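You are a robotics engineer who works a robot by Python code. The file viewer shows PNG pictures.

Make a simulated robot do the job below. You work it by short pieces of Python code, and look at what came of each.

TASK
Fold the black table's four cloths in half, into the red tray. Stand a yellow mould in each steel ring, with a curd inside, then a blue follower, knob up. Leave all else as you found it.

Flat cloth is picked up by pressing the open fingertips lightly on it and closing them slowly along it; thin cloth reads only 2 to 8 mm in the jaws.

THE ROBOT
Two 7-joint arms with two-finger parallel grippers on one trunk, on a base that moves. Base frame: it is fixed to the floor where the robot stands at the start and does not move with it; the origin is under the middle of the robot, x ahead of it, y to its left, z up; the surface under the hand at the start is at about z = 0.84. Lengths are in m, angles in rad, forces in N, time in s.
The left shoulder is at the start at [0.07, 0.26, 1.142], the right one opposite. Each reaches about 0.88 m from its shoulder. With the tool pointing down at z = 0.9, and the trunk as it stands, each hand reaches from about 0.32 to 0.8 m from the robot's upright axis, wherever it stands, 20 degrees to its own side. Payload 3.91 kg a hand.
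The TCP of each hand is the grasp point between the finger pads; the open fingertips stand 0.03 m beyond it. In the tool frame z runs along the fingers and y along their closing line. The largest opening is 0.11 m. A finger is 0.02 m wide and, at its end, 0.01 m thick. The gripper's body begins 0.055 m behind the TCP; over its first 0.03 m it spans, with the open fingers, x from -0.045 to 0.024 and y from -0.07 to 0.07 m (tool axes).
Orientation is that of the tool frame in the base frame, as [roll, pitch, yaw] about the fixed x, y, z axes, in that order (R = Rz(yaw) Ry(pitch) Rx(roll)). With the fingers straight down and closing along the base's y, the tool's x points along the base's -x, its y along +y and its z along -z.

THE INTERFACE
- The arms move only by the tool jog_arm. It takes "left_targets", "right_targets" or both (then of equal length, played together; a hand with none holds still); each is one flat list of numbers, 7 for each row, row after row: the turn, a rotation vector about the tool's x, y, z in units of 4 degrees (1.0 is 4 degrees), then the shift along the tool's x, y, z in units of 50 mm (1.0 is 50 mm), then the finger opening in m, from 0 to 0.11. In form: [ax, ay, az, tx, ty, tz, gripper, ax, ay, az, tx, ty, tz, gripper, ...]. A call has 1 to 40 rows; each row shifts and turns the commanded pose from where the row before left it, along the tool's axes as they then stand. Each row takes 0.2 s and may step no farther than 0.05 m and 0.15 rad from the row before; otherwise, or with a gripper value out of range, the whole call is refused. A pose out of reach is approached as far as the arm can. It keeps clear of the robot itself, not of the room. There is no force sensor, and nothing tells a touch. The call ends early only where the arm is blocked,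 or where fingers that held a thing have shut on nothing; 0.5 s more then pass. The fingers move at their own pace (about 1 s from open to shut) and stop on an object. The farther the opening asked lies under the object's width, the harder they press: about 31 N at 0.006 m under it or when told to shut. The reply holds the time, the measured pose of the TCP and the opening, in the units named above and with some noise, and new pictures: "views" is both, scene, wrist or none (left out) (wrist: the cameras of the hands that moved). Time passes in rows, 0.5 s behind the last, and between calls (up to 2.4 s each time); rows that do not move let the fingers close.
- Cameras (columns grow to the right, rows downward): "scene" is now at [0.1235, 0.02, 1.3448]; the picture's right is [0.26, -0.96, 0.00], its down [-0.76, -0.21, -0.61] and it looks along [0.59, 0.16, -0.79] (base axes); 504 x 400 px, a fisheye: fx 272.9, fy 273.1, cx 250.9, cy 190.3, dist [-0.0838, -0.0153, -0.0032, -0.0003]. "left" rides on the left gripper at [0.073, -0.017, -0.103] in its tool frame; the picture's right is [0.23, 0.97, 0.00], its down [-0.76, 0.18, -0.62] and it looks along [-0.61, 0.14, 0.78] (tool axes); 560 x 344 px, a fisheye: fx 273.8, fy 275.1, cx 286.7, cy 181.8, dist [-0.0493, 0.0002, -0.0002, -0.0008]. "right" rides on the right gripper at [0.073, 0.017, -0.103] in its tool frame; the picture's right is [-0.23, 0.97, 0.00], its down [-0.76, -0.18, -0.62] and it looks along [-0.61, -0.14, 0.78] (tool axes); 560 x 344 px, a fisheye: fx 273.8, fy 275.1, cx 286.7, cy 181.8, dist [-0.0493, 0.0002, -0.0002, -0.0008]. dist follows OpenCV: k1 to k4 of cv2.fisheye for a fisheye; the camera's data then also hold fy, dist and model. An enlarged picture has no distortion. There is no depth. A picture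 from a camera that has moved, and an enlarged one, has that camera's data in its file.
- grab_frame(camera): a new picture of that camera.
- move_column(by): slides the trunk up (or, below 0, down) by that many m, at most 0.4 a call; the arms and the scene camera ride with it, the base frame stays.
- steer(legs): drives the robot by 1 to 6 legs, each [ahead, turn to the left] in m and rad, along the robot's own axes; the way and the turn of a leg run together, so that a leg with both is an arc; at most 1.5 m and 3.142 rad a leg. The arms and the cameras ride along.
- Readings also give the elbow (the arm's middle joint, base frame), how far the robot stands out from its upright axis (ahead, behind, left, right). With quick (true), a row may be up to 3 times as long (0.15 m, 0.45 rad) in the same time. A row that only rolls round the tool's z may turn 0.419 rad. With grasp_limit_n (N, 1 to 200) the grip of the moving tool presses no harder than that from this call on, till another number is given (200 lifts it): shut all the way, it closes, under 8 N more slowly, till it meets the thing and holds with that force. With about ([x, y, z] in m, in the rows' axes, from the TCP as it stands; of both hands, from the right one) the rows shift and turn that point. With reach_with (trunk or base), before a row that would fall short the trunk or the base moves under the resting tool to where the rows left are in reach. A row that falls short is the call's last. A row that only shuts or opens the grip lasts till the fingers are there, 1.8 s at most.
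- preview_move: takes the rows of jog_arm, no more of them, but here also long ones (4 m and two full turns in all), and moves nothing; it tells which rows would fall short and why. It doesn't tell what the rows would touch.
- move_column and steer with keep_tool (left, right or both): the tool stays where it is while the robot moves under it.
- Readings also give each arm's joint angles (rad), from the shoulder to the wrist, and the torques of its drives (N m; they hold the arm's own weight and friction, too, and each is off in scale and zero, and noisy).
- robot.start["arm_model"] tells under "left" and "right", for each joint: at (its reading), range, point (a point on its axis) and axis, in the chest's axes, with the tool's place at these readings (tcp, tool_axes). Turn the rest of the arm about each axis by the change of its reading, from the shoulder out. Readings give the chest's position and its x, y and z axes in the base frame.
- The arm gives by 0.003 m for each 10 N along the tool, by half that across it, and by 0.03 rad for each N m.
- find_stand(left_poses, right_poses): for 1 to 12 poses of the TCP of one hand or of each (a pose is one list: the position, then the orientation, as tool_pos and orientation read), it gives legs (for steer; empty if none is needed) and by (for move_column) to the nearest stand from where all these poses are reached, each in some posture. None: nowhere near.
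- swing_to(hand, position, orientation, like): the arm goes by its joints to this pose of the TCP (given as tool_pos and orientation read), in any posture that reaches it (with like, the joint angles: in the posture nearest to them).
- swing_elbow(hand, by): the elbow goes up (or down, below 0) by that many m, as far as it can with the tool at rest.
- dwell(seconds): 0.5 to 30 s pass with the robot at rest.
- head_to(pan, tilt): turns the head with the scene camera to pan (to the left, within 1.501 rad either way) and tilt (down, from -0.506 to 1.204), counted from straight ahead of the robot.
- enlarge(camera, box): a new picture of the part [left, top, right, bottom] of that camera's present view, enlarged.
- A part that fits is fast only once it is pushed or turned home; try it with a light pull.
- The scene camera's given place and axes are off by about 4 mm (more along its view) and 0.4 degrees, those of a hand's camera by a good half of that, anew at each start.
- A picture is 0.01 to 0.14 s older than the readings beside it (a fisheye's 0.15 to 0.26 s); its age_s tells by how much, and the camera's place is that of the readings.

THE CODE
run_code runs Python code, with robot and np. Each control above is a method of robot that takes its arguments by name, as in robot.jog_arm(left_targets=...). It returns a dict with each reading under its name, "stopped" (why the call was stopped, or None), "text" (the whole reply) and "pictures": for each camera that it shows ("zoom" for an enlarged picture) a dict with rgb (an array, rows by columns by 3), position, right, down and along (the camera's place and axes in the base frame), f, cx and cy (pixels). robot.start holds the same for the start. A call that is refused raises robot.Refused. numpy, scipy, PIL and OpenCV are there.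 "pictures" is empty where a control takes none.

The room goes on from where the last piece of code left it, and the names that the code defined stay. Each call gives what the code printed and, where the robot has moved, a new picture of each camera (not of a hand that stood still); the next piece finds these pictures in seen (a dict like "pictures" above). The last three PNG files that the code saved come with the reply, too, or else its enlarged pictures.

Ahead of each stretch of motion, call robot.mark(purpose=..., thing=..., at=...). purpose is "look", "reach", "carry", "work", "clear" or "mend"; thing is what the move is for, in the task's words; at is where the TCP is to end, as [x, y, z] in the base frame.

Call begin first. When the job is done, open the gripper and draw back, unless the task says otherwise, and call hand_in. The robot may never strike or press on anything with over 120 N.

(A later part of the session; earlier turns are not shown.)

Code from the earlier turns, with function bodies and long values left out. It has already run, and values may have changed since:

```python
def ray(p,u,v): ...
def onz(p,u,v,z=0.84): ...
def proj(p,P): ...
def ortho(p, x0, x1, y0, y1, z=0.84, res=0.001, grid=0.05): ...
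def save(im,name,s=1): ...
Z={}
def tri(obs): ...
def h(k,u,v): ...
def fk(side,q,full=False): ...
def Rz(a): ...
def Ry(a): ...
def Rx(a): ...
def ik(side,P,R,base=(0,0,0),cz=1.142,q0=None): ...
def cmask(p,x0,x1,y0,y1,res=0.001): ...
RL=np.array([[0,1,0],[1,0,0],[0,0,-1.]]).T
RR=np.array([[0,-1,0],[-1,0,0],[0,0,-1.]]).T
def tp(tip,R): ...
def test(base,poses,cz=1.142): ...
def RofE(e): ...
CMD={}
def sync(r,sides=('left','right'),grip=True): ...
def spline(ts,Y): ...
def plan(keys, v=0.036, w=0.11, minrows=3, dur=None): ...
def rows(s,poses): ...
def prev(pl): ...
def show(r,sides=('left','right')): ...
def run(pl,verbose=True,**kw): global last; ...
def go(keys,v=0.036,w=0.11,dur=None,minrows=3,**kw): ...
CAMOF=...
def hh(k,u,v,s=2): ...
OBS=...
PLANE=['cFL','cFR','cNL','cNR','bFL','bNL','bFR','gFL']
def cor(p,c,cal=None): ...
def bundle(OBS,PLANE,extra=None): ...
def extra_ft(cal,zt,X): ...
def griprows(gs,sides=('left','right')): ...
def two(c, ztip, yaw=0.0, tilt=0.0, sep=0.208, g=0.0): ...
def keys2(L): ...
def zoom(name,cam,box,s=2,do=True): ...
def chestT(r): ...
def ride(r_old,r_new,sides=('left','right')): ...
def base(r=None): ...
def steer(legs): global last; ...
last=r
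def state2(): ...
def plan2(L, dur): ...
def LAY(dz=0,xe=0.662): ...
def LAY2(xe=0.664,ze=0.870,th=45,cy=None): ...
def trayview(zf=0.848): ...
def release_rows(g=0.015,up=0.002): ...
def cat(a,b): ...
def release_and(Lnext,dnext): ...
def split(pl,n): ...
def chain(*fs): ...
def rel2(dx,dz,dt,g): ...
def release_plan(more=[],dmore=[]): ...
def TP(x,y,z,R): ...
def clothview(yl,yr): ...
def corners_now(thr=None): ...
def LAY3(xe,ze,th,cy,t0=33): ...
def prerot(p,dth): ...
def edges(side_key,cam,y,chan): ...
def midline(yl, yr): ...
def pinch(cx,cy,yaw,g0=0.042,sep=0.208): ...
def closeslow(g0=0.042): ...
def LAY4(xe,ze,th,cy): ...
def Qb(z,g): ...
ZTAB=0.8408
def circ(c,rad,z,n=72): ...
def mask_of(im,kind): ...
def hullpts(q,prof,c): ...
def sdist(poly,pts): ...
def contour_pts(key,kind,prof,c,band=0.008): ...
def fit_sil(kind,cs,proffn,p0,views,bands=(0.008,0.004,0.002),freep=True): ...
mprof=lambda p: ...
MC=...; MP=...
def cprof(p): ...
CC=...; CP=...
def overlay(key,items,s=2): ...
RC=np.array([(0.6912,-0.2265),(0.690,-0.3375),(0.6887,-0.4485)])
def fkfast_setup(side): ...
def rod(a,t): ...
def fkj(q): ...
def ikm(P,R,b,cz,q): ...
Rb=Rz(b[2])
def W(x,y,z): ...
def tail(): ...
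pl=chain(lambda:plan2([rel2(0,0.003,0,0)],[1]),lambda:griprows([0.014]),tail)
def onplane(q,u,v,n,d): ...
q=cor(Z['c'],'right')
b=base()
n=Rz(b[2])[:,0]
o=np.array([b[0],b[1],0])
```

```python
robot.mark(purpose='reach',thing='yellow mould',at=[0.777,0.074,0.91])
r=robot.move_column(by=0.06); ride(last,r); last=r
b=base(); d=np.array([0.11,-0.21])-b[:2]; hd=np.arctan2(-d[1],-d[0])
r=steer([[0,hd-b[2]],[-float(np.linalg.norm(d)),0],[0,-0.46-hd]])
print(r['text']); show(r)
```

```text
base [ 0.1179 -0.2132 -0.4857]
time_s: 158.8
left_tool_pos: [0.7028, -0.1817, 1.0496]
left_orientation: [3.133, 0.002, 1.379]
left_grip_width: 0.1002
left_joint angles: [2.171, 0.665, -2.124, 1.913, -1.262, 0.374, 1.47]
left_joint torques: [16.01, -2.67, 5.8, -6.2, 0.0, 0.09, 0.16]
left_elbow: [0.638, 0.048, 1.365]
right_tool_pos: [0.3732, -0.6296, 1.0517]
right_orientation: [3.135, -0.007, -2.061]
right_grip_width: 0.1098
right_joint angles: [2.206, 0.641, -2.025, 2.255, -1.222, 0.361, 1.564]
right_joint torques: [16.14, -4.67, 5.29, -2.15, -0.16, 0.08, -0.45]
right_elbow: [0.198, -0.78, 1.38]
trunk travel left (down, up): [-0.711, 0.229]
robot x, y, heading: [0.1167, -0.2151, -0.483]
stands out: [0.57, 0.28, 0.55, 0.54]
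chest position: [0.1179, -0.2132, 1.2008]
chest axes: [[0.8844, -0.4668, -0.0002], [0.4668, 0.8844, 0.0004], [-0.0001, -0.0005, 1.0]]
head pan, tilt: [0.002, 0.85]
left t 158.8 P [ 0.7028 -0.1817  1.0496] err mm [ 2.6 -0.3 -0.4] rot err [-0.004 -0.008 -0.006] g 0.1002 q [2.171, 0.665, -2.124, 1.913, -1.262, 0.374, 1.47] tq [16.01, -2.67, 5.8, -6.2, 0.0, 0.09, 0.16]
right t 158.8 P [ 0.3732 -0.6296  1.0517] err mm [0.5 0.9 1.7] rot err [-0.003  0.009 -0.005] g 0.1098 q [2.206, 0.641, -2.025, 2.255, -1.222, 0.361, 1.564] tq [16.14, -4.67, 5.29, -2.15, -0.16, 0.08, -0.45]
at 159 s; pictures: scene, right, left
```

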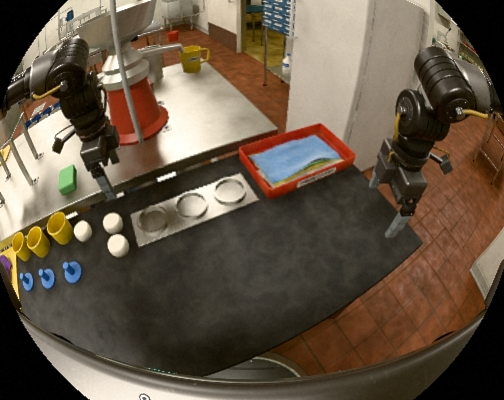

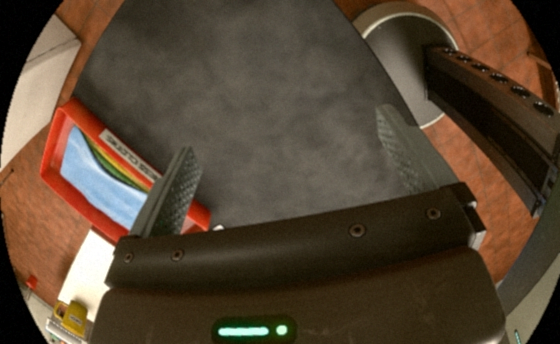

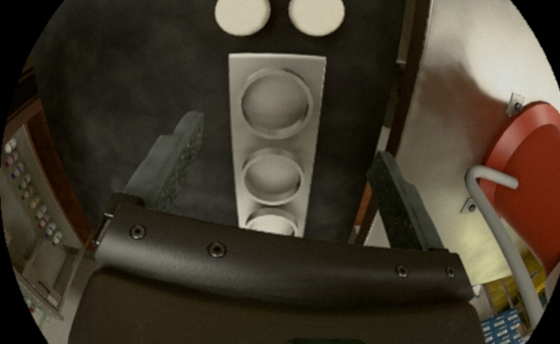

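```python
sync(last,grip=False)
robot.mark(purpose='look',thing='yellow moulds and steel rings',at=[0.703,-0.182,1.05])
r=robot.head_to(pan=0.6,tilt=0.8)
zoom('L8','left',[200,0,360,240]); zoom('S8','scene',[110,140,390,270]); zoom('R8','right',[35,90,215,260]);
```

```text
at 160 s; pictures: scene, L8.png, S8.png, R8.png
```

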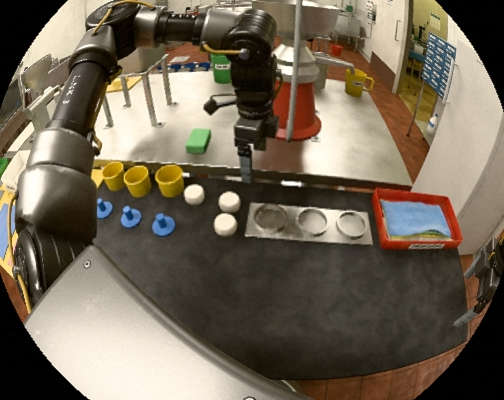

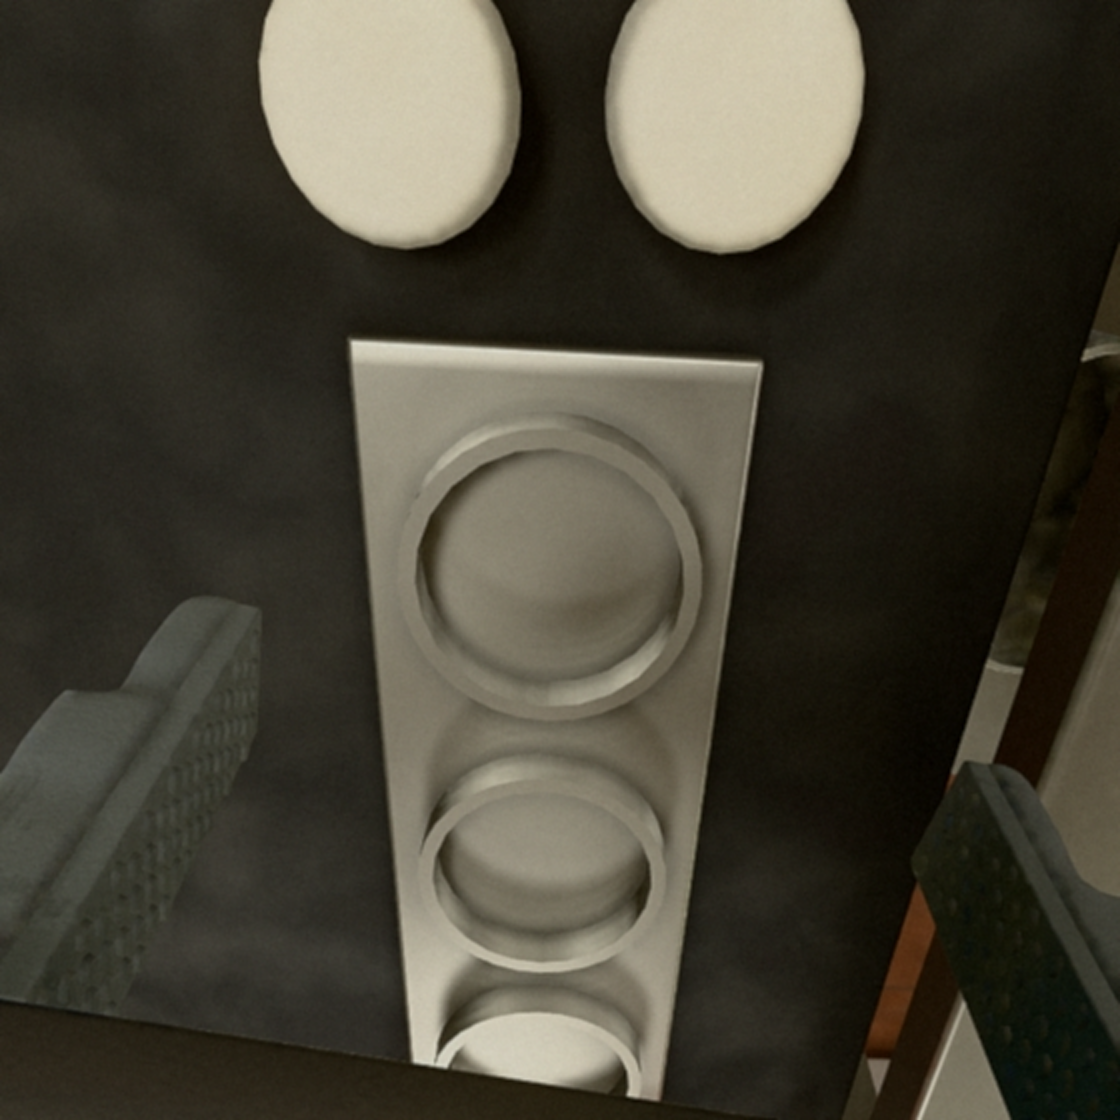

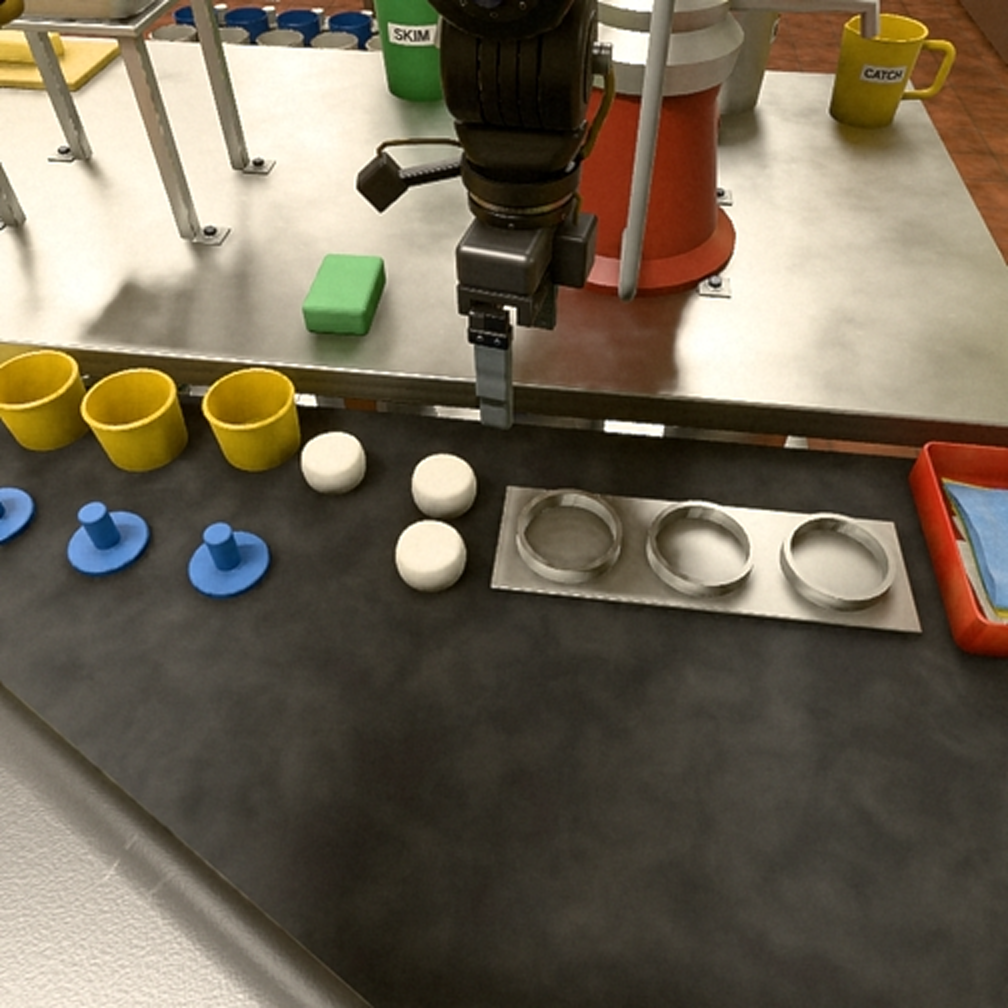

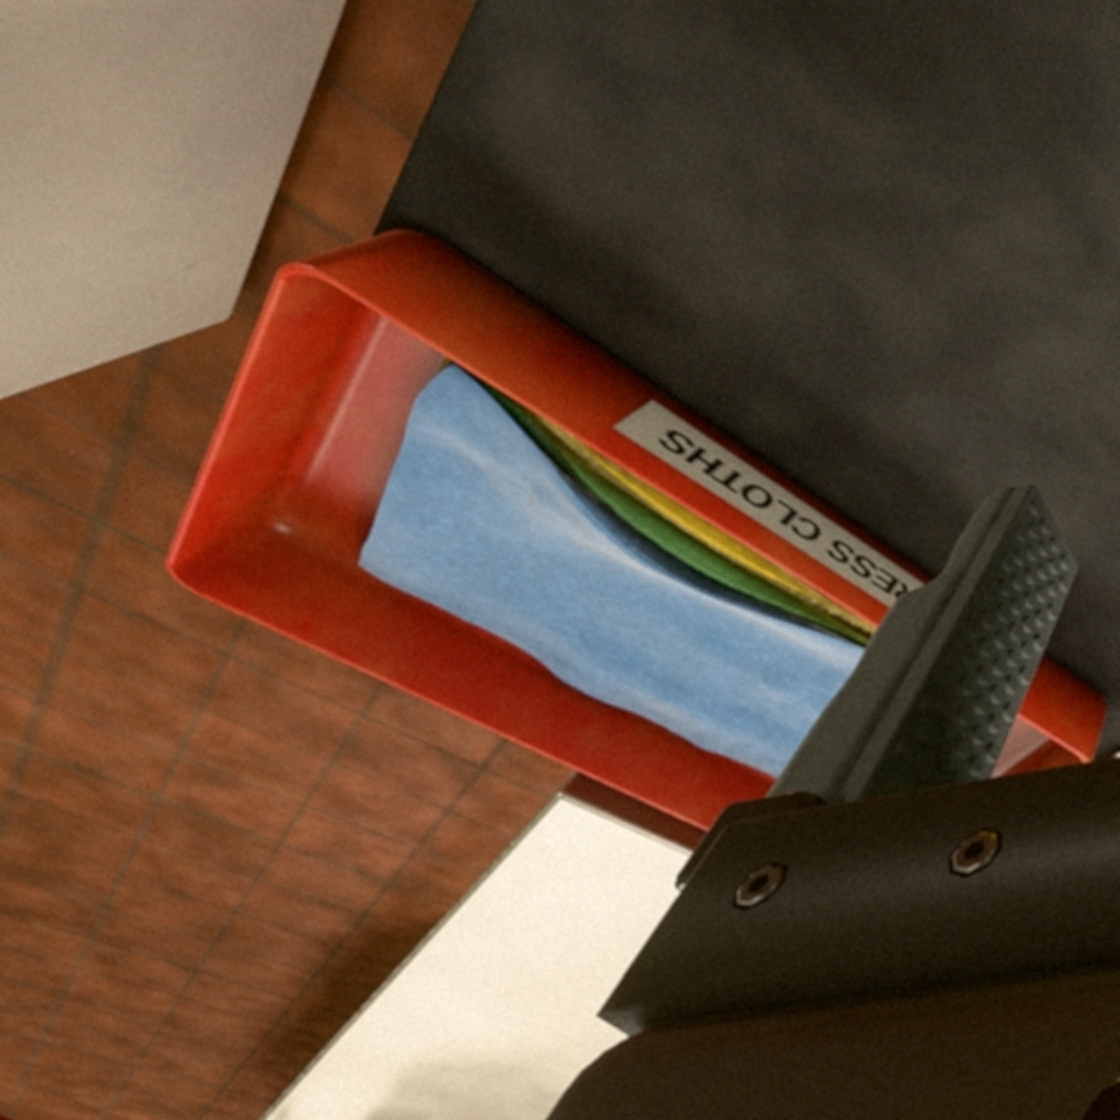

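```python
OBS['plNL']+=[hh('R4',724,481),hh('L8',350,339),hh('S8',491,586),hh('S7',95,680)]
OBS['plFL']=[hh('R4',491,545),hh('L8',763,361),hh('S8',507,486),hh('rings',94,645),hh('S7',171,488),hh('L3',323,1070)]
OBS['plNR']=[hh('rings',978,379),hh('L7',54,1003),hh('S8',921,630),hh('S7',934,552)]
OBS['plFR']=[hh('rings',816,277),hh('L5',711,653),hh('L7',312,1066),hh('S8',893,521),hh('S7',925,386)]
OBS['k1']+=[hh('L3',343,899),hh('R4',927,940),hh('S8',218,533)]
OBS['k2']+=[hh('L3',452,739),hh('S8',93,512)]
OBS['k3']+=[hh('L3',649,467)]
OBS['bFR']+=[hh('R4',785,221)]; OBS['bFL']+=[hh('R4',1015,828),hh('L3',244,893)]
PTS=bundle(OBS,PLANE,extra_ft)
for k,v in PTS.items(): print(k,v.round(4))
print('pipe foot',onz(cor(Z['S8'],'scene'),312,148,0.875),tri([(cor(Z['S8'],'scene'),313,117),(cor(seen['left'],'left') if 'left' in seen else cor(last['pictures'].get('left',Z['L8']),'left'),472,174)]))
save(np.vstack([ortho(cor(Z[k],CAMOF[k]),0.635,0.745,-0.505,-0.17,z=0.861,res=0.0003,grid=0.01) for k in('L8','L7','L5')]),'a.png')
```

```text
rms 0.72 max 3.21 zt 0.8428 +- 0.0008
scene [-0.3 -3.1  7.8 -3.7 -1.5 -0.4]
left [-2.8 -5.1 -3.1 -8.4  2.4 -2.3]
right [ 2.4  0.3 -6.6 -2.6  0.7  4. ]
cFL [0.5824 0.3144 0.8433]
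cFR [0.5761 0.0638 0.8428]
cNL [0.3098 0.3264 0.8428]
cNR [0.3038 0.0726 0.8427]
bFL [0.5795 0.0206 0.8425]
bNL [0.3072 0.029  0.8427]
bFR [ 0.5733 -0.2311  0.8428]
gFL [ 0.5783 -0.2765  0.8428]
plNL [ 0.636  -0.1667  0.8457]
k1 [0.6349 0.0531 0.8849]
k2 [0.6443 0.1629 0.8848]
k3 [0.6592 0.2751 0.8836]
plFL [ 0.7453 -0.1677  0.8462]
plNR [ 0.6324 -0.5038  0.8436]
plFR [ 0.7422 -0.5057  0.8443]
pipe foot [ 1.00719856 -0.26448087  0.875     ] (array([ 0.911 , -0.2457,  0.984 ]), [0.0238, 0.0238])
at 160 s; pictures: a.png
```

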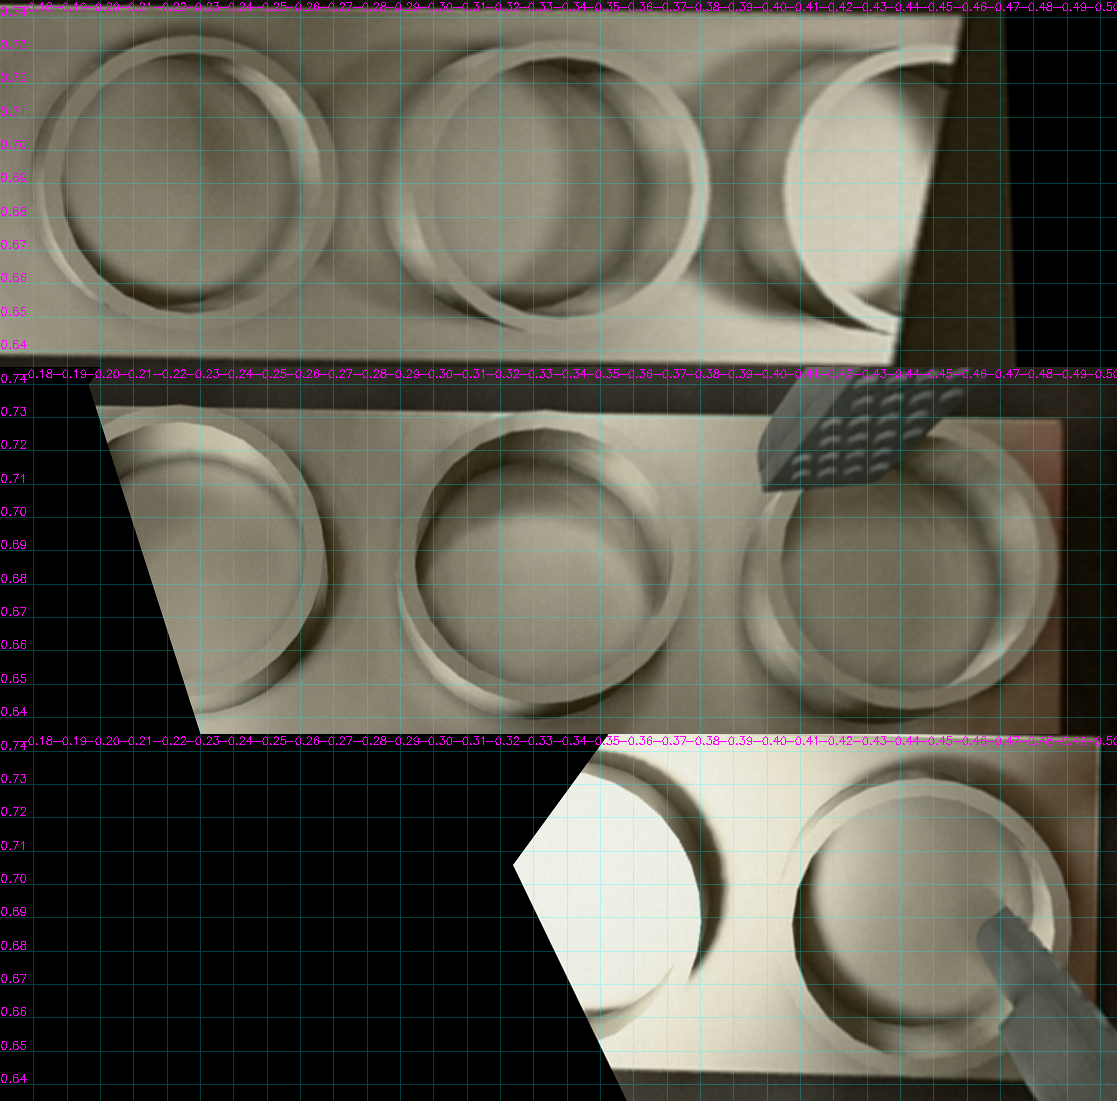

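```python
name_of={id(v):k for k,v in Z.items()}
def resid(cams=('left',)):
    for n in OBS:
        for c,p,u,v in OBS[n]:
            if c in cams:
                q=cor(p,c); P=PTS[n]; print(c,name_of.get(id(p)),n,((onz(q,u,v,P[2])-P)[:2]*1000).round(1))
resid()
for k in('L5','L7','L8'): print(k,Z[k]['position'],Z[k]['age_s'],Z[k]['f'],Z[k]['cx'],Z[k]['cy'])
```

```text
left L1 cFL [0.3 0.2]
left L2 cFL [-0.7 -1. ]
left L1 cFR [ 0.4 -0.7]
left L2 cNL [-0.6  0.4]
left L1 bFL [ 0.  -0.3]
left L3 bFL [-0.2  0.4]
left L8 plNL [ 0.2 -0.2]
left L1 k1 [ 0.1 -0.5]
left L3 k1 [0.3 0.1]
left L3 k2 [ 0.4 -0. ]
left L1 k3 [ 0.3 -0.7]
left L3 k3 [0.7 0.2]
left L8 plFL [ 1.  -0.1]
left L3 plFL [-0.3 -0.6]
left L7 plNR [-1.5  3.2]
left L5 plFR [-0.7 -2.6]
left L7 plFR [-1.3  4.2]
L5 [ 0.7661 -0.4182  1.0462] 0.178 351.9 297.5 415.7
L7 [ 0.5746 -0.2928  1.0923] 0.197 434.2 37.7 483.4
L8 [ 0.6996 -0.1066  1.1528] 0.196 523.0 297.5 442.6
at 160 s; pictures: none, as the robot has not moved
```

```python
resid(('scene','right'))
print(last['chest position'],last['robot x, y, heading'])
```

```text
right R2 cFL [1.1 2.9]
scene z1 cFL [-0.2  0.2]
scene S2 cFL [1.  1.2]
right R2 cFR [ 0.3 -0.1]
scene curds cFR [ 0.3 -0.1]
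right R3 cFR [0.2 1. ]
scene S2 cFR [-0.7 -0.5]
scene z1 cFR [-1.4 -0.2]
scene S2 cNL [ 0.7 -0.9]
right R3 cNR [ 0.3 -0.4]
scene S2 cNR [-0.3  0.5]
right R2 bFL [ 0.6 -0.2]
scene curds bFL [-0.1 -0.6]
right R3 bFL [0.6 1.3]
scene S2 bFL [-0.8 -0.3]
scene z1 bFL [-2.  -0.8]
right R4 bFL [ 0.1 -0.7]
right R3 bNL [ 0.3 -0.1]
scene S2 bNL [-0.4  0.2]
right R1 bFR [ 0.7 -0. ]
scene rings bFR [ 0.4 -0.6]
scene S2 bFR [-0.5 -0.5]
right R2 bFR [-0.4  1.2]
right R4 bFR [-0.2 -0.6]
right R1 gFL [0.1 0.1]
scene rings gFL [-0.2 -0.2]
scene S2 gFL [-0.1 -0. ]
right R1 plNL [0.5 0.1]
scene rings plNL [-0.6 -1.2]
scene S2 plNL [-0.7  0.1]
right R4 plNL [ 0.6 -0.1]
scene S8 plNL [-0.4  0.6]
scene S7 plNL [-1.2  0.7]
right R2 k1 [-0.7 -0.5]
scene curds k1 [ 0.1 -0.2]
scene z1 k1 [ 0.  -0.7]
right R3 k1 [0.7 1. ]
scene S2 k1 [-0.1  0.1]
right R4 k1 [ 0.3 -0.7]
scene S8 k1 [-0.8  0.4]
right R2 k2 [-1.  -1.2]
scene curds k2 [1.7 0.5]
scene z1 k2 [0.3 0. ]
scene S8 k2 [-0.9  0.3]
right R2 k3 [-0.3 -0.2]
scene z1 k3 [0.7 0.7]
scene S2 k3 [-2.7 -0.1]
right R4 plFL [ 0.2 -0.3]
scene S8 plFL [-0.8  1.3]
scene rings plFL [-0.7 -0.8]
scene S7 plFL [-1.  1.]
scene rings plNR [ 1.5 -3.4]
scene S8 plNR [ 2.5 -1.8]
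scene S7 plNR [ 1.1 -0.5]
scene rings plFR [ 1.  -1.4]
scene S8 plFR [ 2.3 -0.2]
scene S7 plFR [-0.3  0.5]
[0.1179, -0.2132, 1.2008] [0.1167, -0.2151, -0.483]
at 160 s; pictures: none, as the robot has not moved
```

```python
for n in OBS: OBS[n]=[o for o in OBS[n] if o[1] is not Z['L7'] and o[1] is not Z['S7']]
PTS=bundle(OBS,PLANE,extra_ft)
for k in('plNL','plFL','plNR','plFR','k1','k2','k3'): print(k,PTS[k].round(4))
MC,MP=fit_sil('yellow',MC,mprof,MP,[['L3','z1','curds','R4','S8'],['L3','z1','R3','curds','S8'],['L3','z1','L1']])
CC,CP=fit_sil('white',CC,cprof,CP,[['L1','R4','z1','curds','S2','L3','S8'],['R4','S2','L3','L8','S8'],['R4','R1','S2','curds','L8','S8']])
def L1(*wps,**kw): return plan({'left':list(wps)},**kw)
robot.mark(purpose='reach',thing='yellow mould',at=[*MC[0].round(3),0.91])
pl=L1(([MC[0][0]-0.01,MC[0][1]-0.05,0.99],RL,0.098),([*MC[0],0.955],RL,0.096),dur=[7,4])
print(len(pl['left']),prev(pl))
test_all=L1(([*MC[0],0.955],RL,0.096),([*MC[0],0.91],RL,0.096),([*MC[0],0.97],RL,0.08),([*RC[2],0.97],RL,0.08),([*RC[2],0.91],RL,0.08),v=0.045); print(len(test_all['left']),prev(test_all) if len(test_all['left'])<=40 else '')
```

```text
rms 0.56 max 3.03 zt 0.8427 +- 0.0008
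scene [-0.2 -2.   7.2 -1.7 -2.1 -1.7]
left [-2.7 -4.8 -2.  -4.4  3.6 -3.8]
right [ 2.3  0.4 -6.6 -2.8  1.8  3.2]
plNL [ 0.6366 -0.1666  0.8453]
plFL [ 0.7464 -0.1674  0.8446]
plNR [ 0.6333 -0.505   0.846 ]
plFR [ 0.7424 -0.5059  0.8473]
k1 [0.635  0.0537 0.8846]
k2 [0.6441 0.1635 0.8847]
k3 [0.6585 0.2754 0.8841]
yellow centres [[0.7774, 0.0741], [0.7643, 0.182], [0.7786, 0.2837]] par [0.0361 0.0419 0.9023] rms 0.0009
white centres [[0.7469, -0.0072], [0.73, -0.1118], [0.6539, -0.1141]] par [0.0285 0.8782 0.016 ] rms 0.0008
11 every row is in reach
30 every row is in reach
at 160 s; pictures: scene
```

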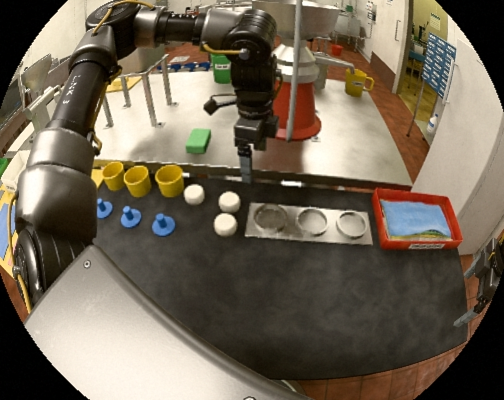

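```python
r=run(pl,views='both')
zoom('m','left',[170,30,420,250],do=False)
it=[(c,MP[1],MP[2]) for c in MC]+[(c,MP[1]-0.004,MP[2]) for c in MC]+[(MC[0],MP[0],ZTAB)]
save(overlay('m',it),'a.png')
save(ortho(cor(Z['m'],'left'),MC[0][0]-0.07,MC[0][0]+0.09,MC[0][1]-0.07,MC[0][1]+0.16,z=MP[2],res=0.0002,grid=0.01),'o.png')
```

```text
left t 162.8 P [0.778  0.0746 0.9541] err mm [ 0.6  0.5 -0.9] rot err [-0.005  0.004 -0.005] g 0.0972 q [2.162, 1.169, -2.384, 1.649, -1.295, 0.206, 0.895] tq [11.43, -7.79, 6.23, -5.22, 0.14, 0.0, 0.11]
at 163 s; pictures: scene, left, a.png, o.png
```

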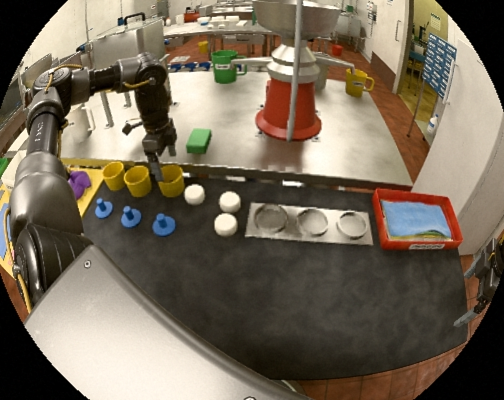

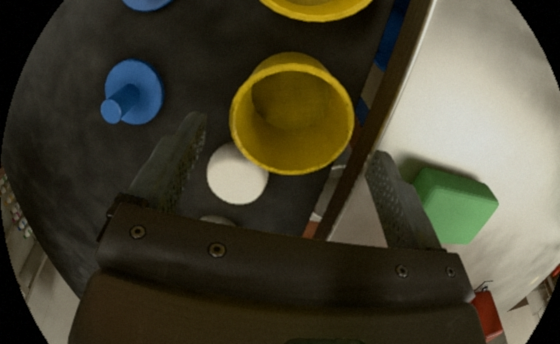

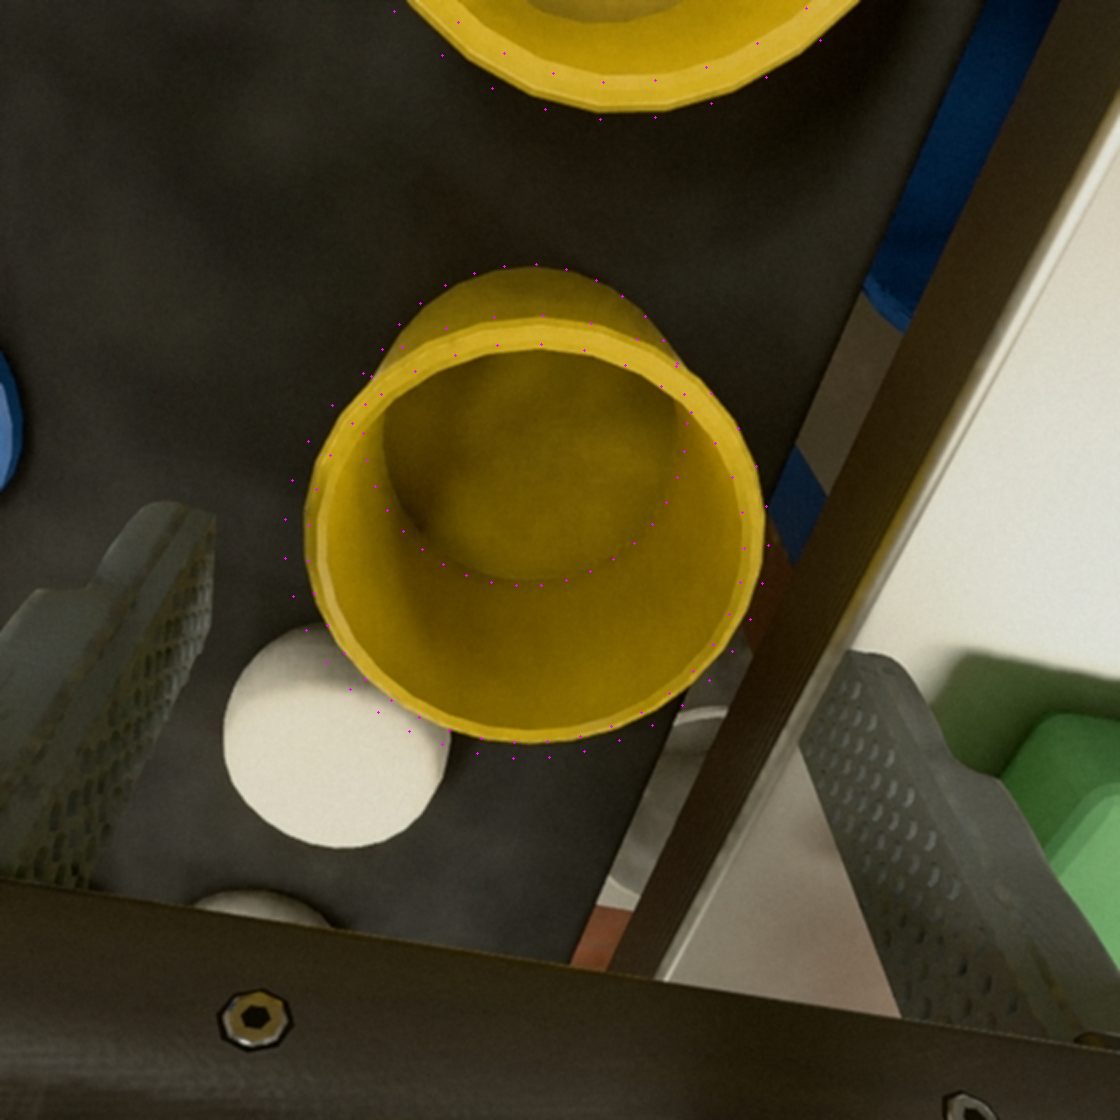

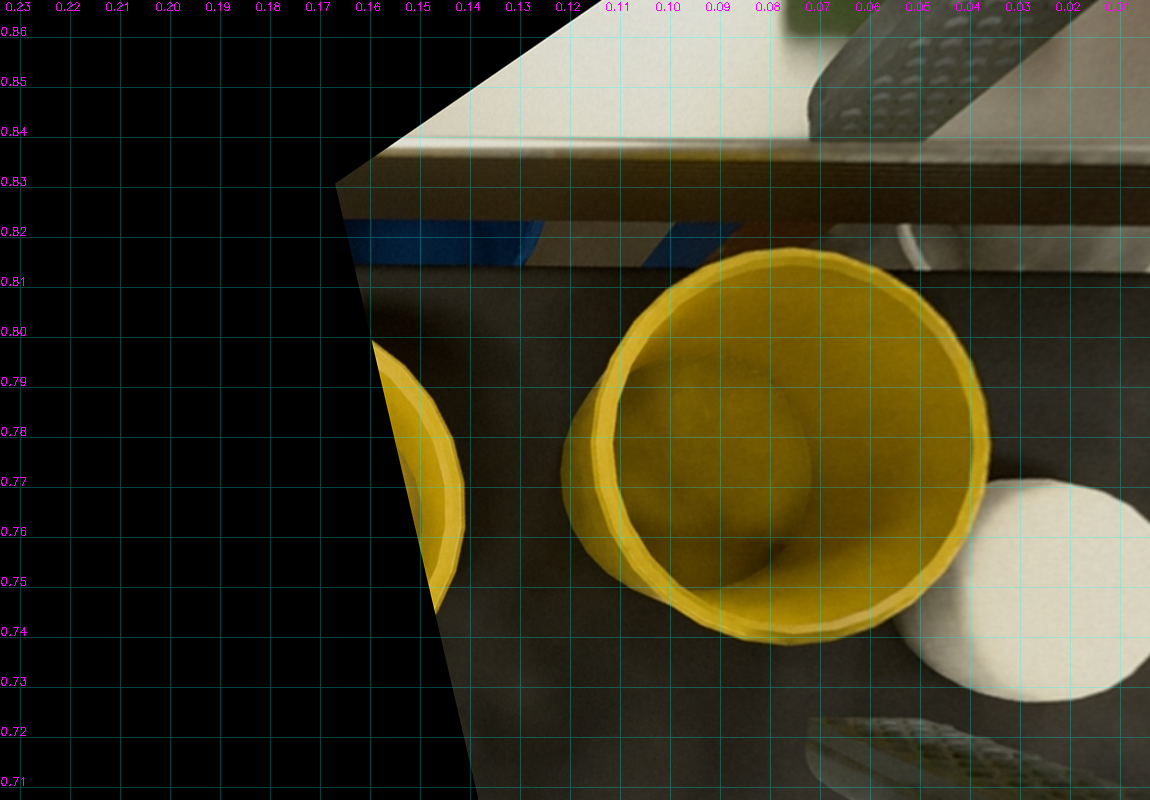

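```python
Z['m1']=Z['m'];CAMOF['m1']='left'
MC,MP=fit_sil('yellow',MC,mprof,MP,[['L3','z1','curds','R4','S8','m1'],['L3','z1','R3','curds','S8'],['L3','z1','L1']])
c1,_=fit_sil('yellow',MC[:1],mprof,MP,[['m1']],freep=False)
c1b,p1=fit_sil('yellow',MC[:1],mprof,MP,[['m1']])
```

```text
yellow centres [[0.7785, 0.0742], [0.7648, 0.1821], [0.7793, 0.2838]] par [0.0365 0.0411 0.9006] rms 0.001
yellow centres [[0.7786, 0.0741]] par [0.0365 0.0411 0.9006] rms 0.0008
yellow centres [[0.7787, 0.0747]] par [0.0355 0.0408 0.8992] rms 0.0003
at 163 s; pictures: none, as the robot has not moved
```

```python
pl=chain(lambda:L1(([0.7783,0.0742,0.9095],RL,0.096),dur=[4]),lambda:griprows([0.06],('left',)))
r=run(pl,views='wrist',grasp_limit_n=8)
zoom('m','left',[170,30,420,250],do=False)
c1b,p1=fit_sil('yellow',c1b,mprof,[0.0358,0.0409,0.8998],[['m']],freep=False)
save(overlay('m',[(c1b[0],0.0409,0.8998),(c1b[0],0.0358,ZTAB)]),'a.png')
```

```text
left t 165.7 P [0.7789 0.0739 0.909 ] err mm [ 0.6 -0.3 -0.5] rot err [-0.003  0.004  0.002] g 0.0792 q [1.981, 1.185, -2.281, 1.621, -1.236, 0.138, 0.892] tq [12.14, -6.37, 6.46, -5.44, 0.18, 0.18, 0.1]
yellow centres [[0.7789, 0.0731]] par [0.0358 0.0409 0.8998] rms 0.0007
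at 166 s; pictures: scene, left, a.png
```

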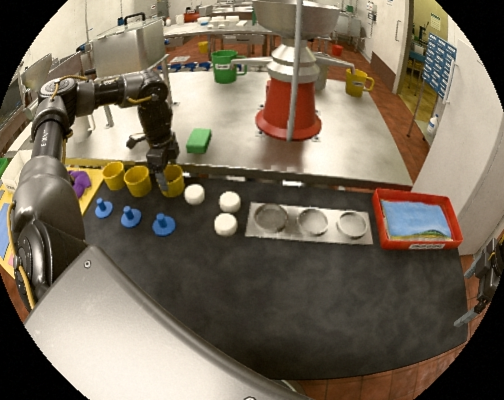

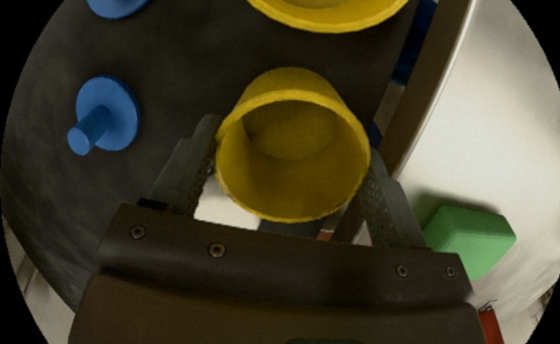

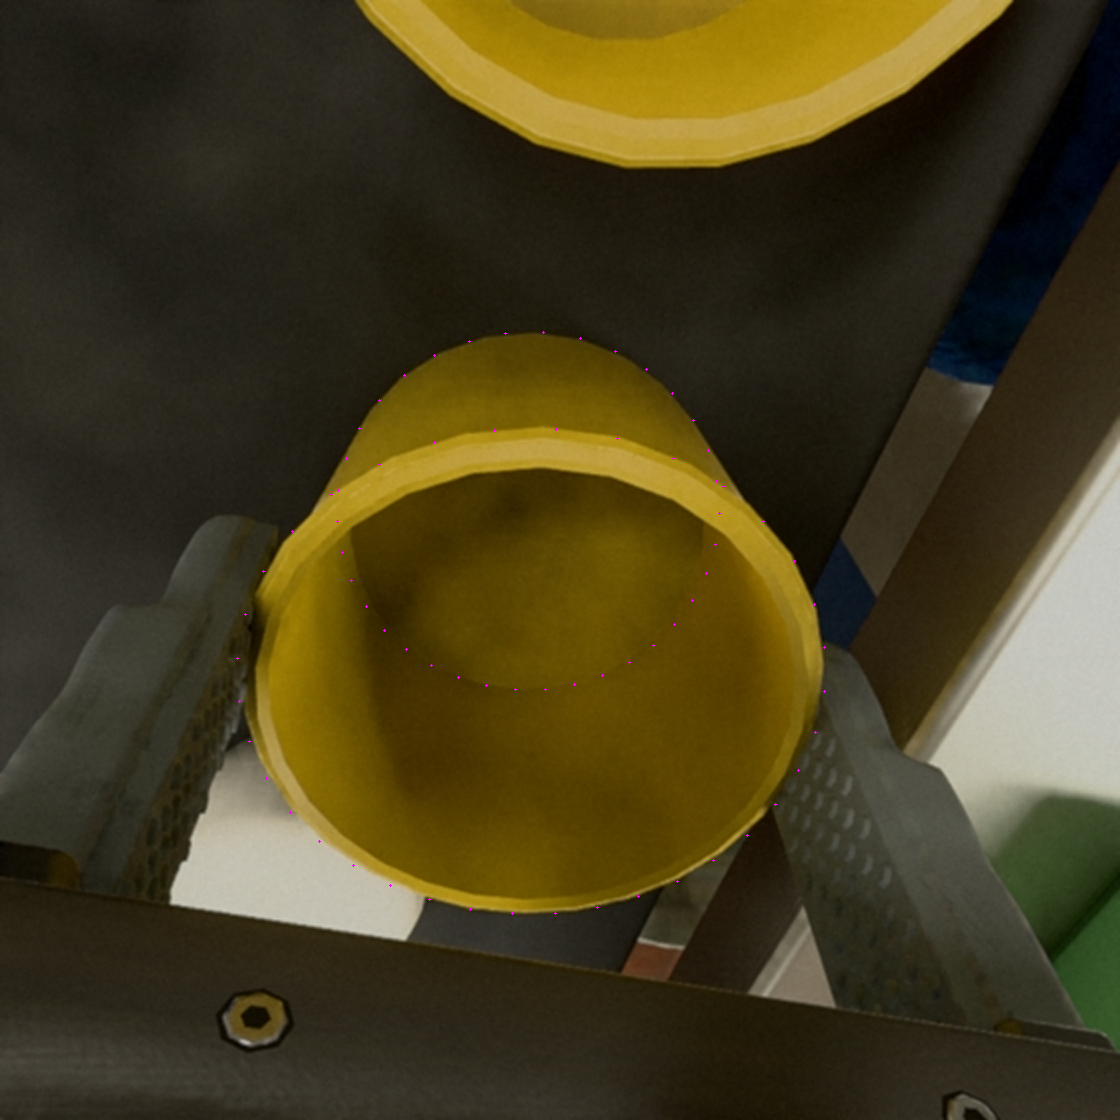

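```python
RC=np.array([(0.6905,-0.2267),(0.6892,-0.337),(0.688,-0.447)])
robot.mark(purpose='carry',thing='yellow mould',at=[0.688,-0.447,0.914])
def carry(dst,zc,zh,g,R=None,R2=None):
    P=CMD['left'][0]; R=CMD['left'][1] if R is None else R; R2=R if R2 is None else R2
    d=np.array(dst)-P[:2]; n=np.linalg.norm(d); u=d/n
    return L1(([*(P[:2]+u*0.006),zc-0.015],R,g),([*(P[:2]+u*min(0.06,n*0.3)),zc],R,g),([*(np.array(dst)-u*min(0.04,n*0.25)),zc-0.003],R2,g),([*dst,zh],R2,g),v=0.042,dur=[3,2,0,3.5])
pl=carry(RC[2],0.975,0.94,0.06); print(len(pl['left']),prev(pl))
r=run(pl,views='both')
zoom('m','left',[190,20,400,230],do=False)
def ringcheck(i,key='m',mould=None):
    it=[(RC[i],0.0388,0.861),(RC[i],0.0438,0.861)]
    if i>0: it+=[(RC[i-1],0.0388,0.861)]
    P=np.array(last['left_tool_pos'])
    save(overlay(key,it),'a.png')
    save(ortho(cor(Z[key],'left'),RC[i][0]-0.06,RC[i][0]+0.06,RC[i][1]-0.06,RC[i][1]+0.12,z=0.861,res=0.00016,grid=0.01),'o.png')
ringcheck(2)
zoom('s','scene',[305,175,385,250]);
```

```text
20 every row is in reach
left t 170.2 P [ 0.6872 -0.4475  0.9406] err mm [-0.8 -0.5  0.6] rot err [ 0.    -0.002  0.003] g 0.0792 q [1.775, -0.028, -2.044, 1.103, -1.225, 0.393, 1.641] tq [23.17, 3.68, 5.24, -6.22, 0.2, 0.02, 0.11]
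at 170 s; pictures: scene, left, a.png, o.png, s.png
```

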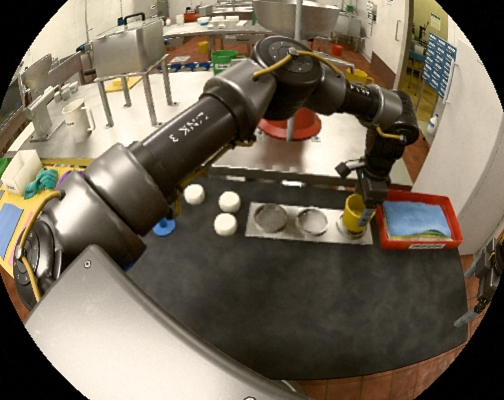

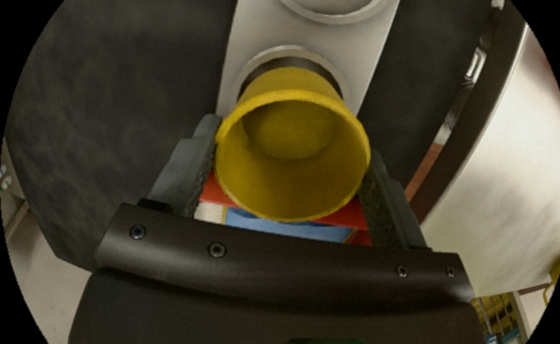

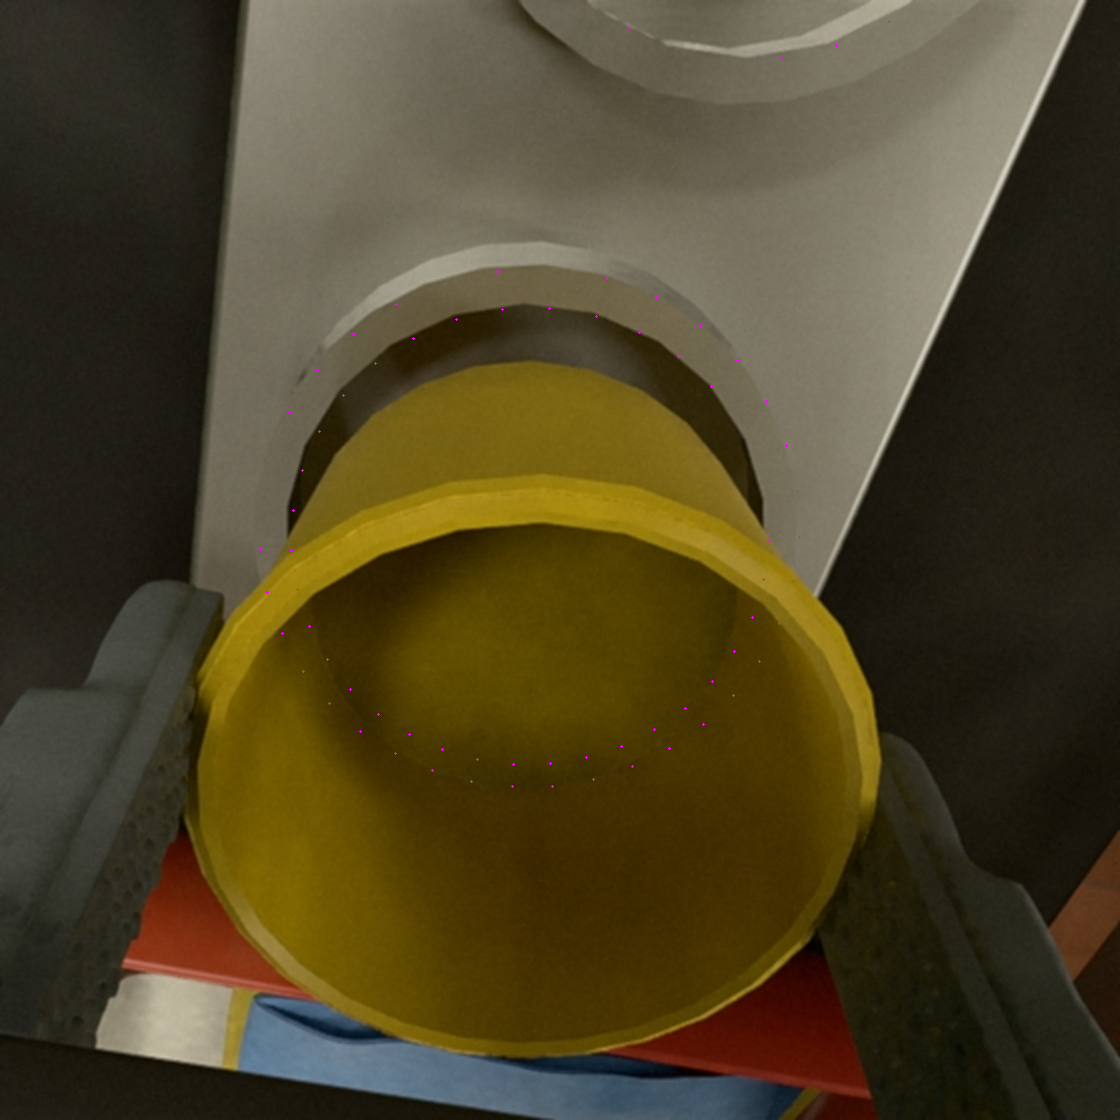

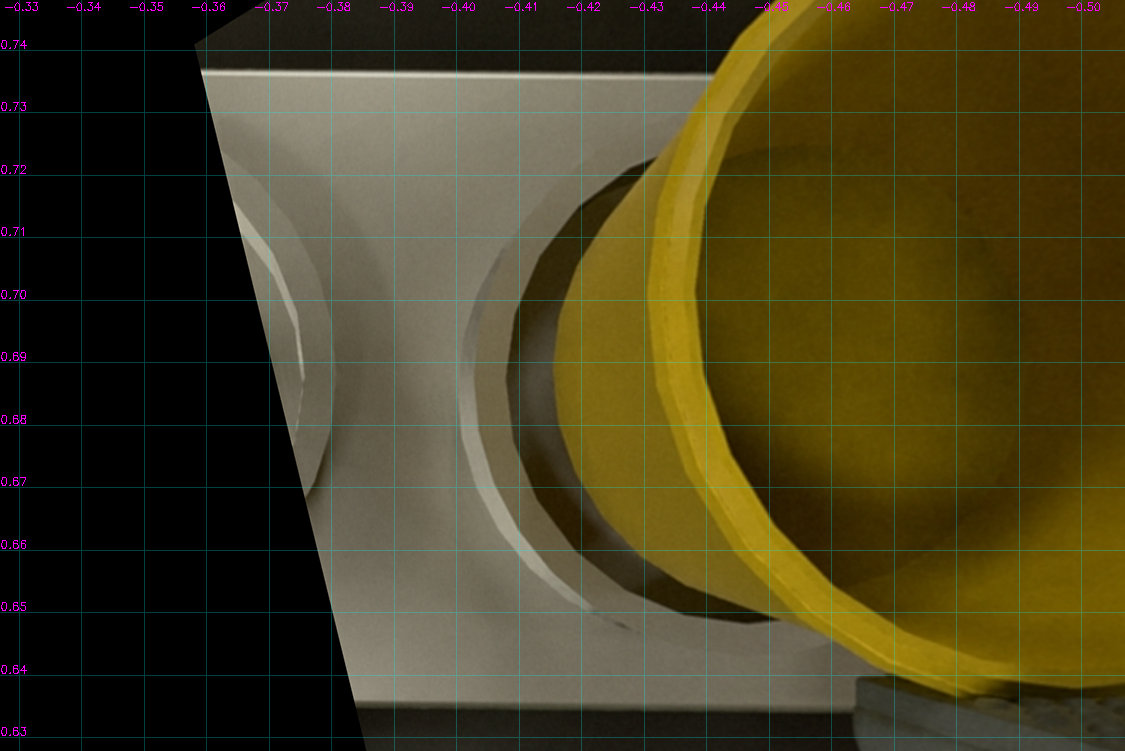

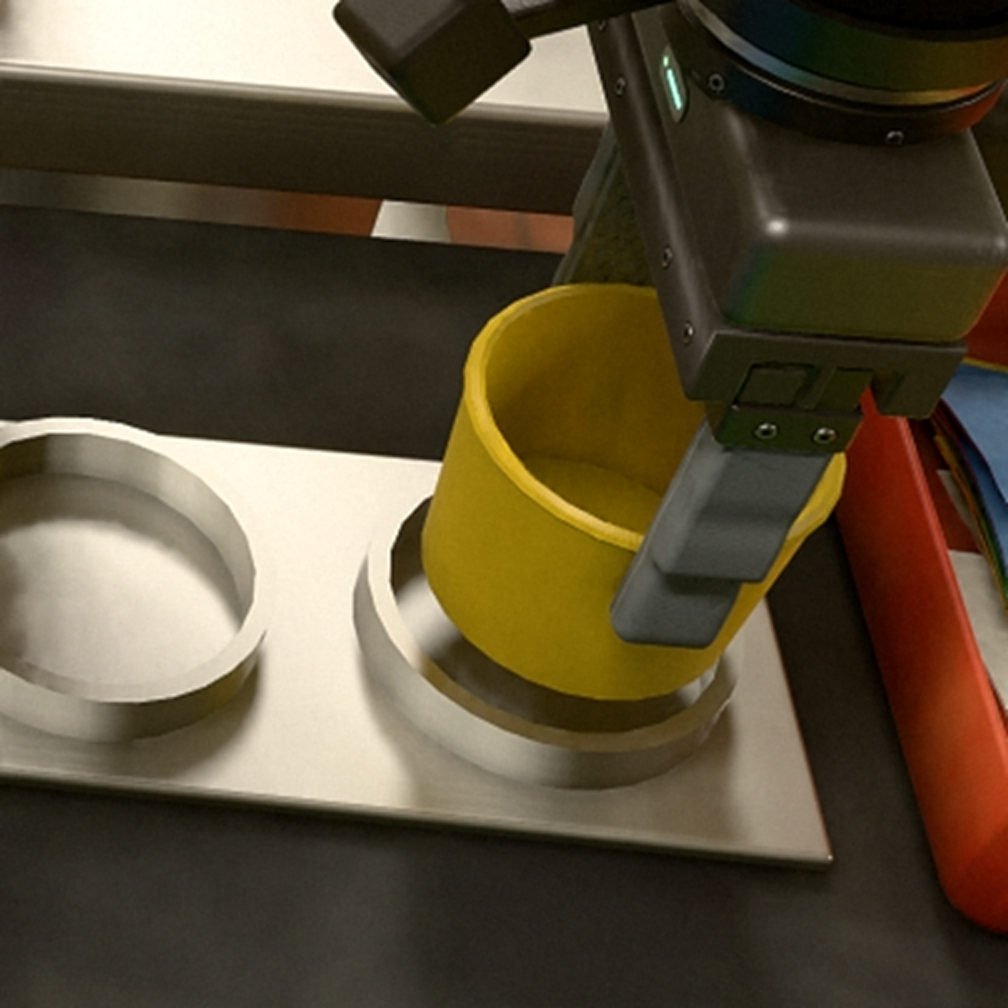

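```python
RC=np.array([(0.6898,-0.2267),(0.6884,-0.3367),(0.687,-0.4468)])
r=run(L1(([0.6877,-0.4459,0.931],RL,0.06),([0.6877,-0.4459,0.9122],RL,0.06),dur=[2,4]),views='both')
zoom('m','left',[190,20,400,230]); zoom('s','scene',[305,175,385,250]);
```

```text
left t 171.6 P [ 0.6877 -0.4465  0.9148] err mm [ 0.  -0.6  2.6] rot err [-0.002 -0.002  0.003] g 0.0792 q [1.728, -0.03, -2.054, 1.086, -1.201, 0.36, 1.635] tq [19.8, 2.69, 4.6, -5.76, 0.11, 0.25, 0.07]
at 172 s; pictures: scene, left, m.png, s.png
```

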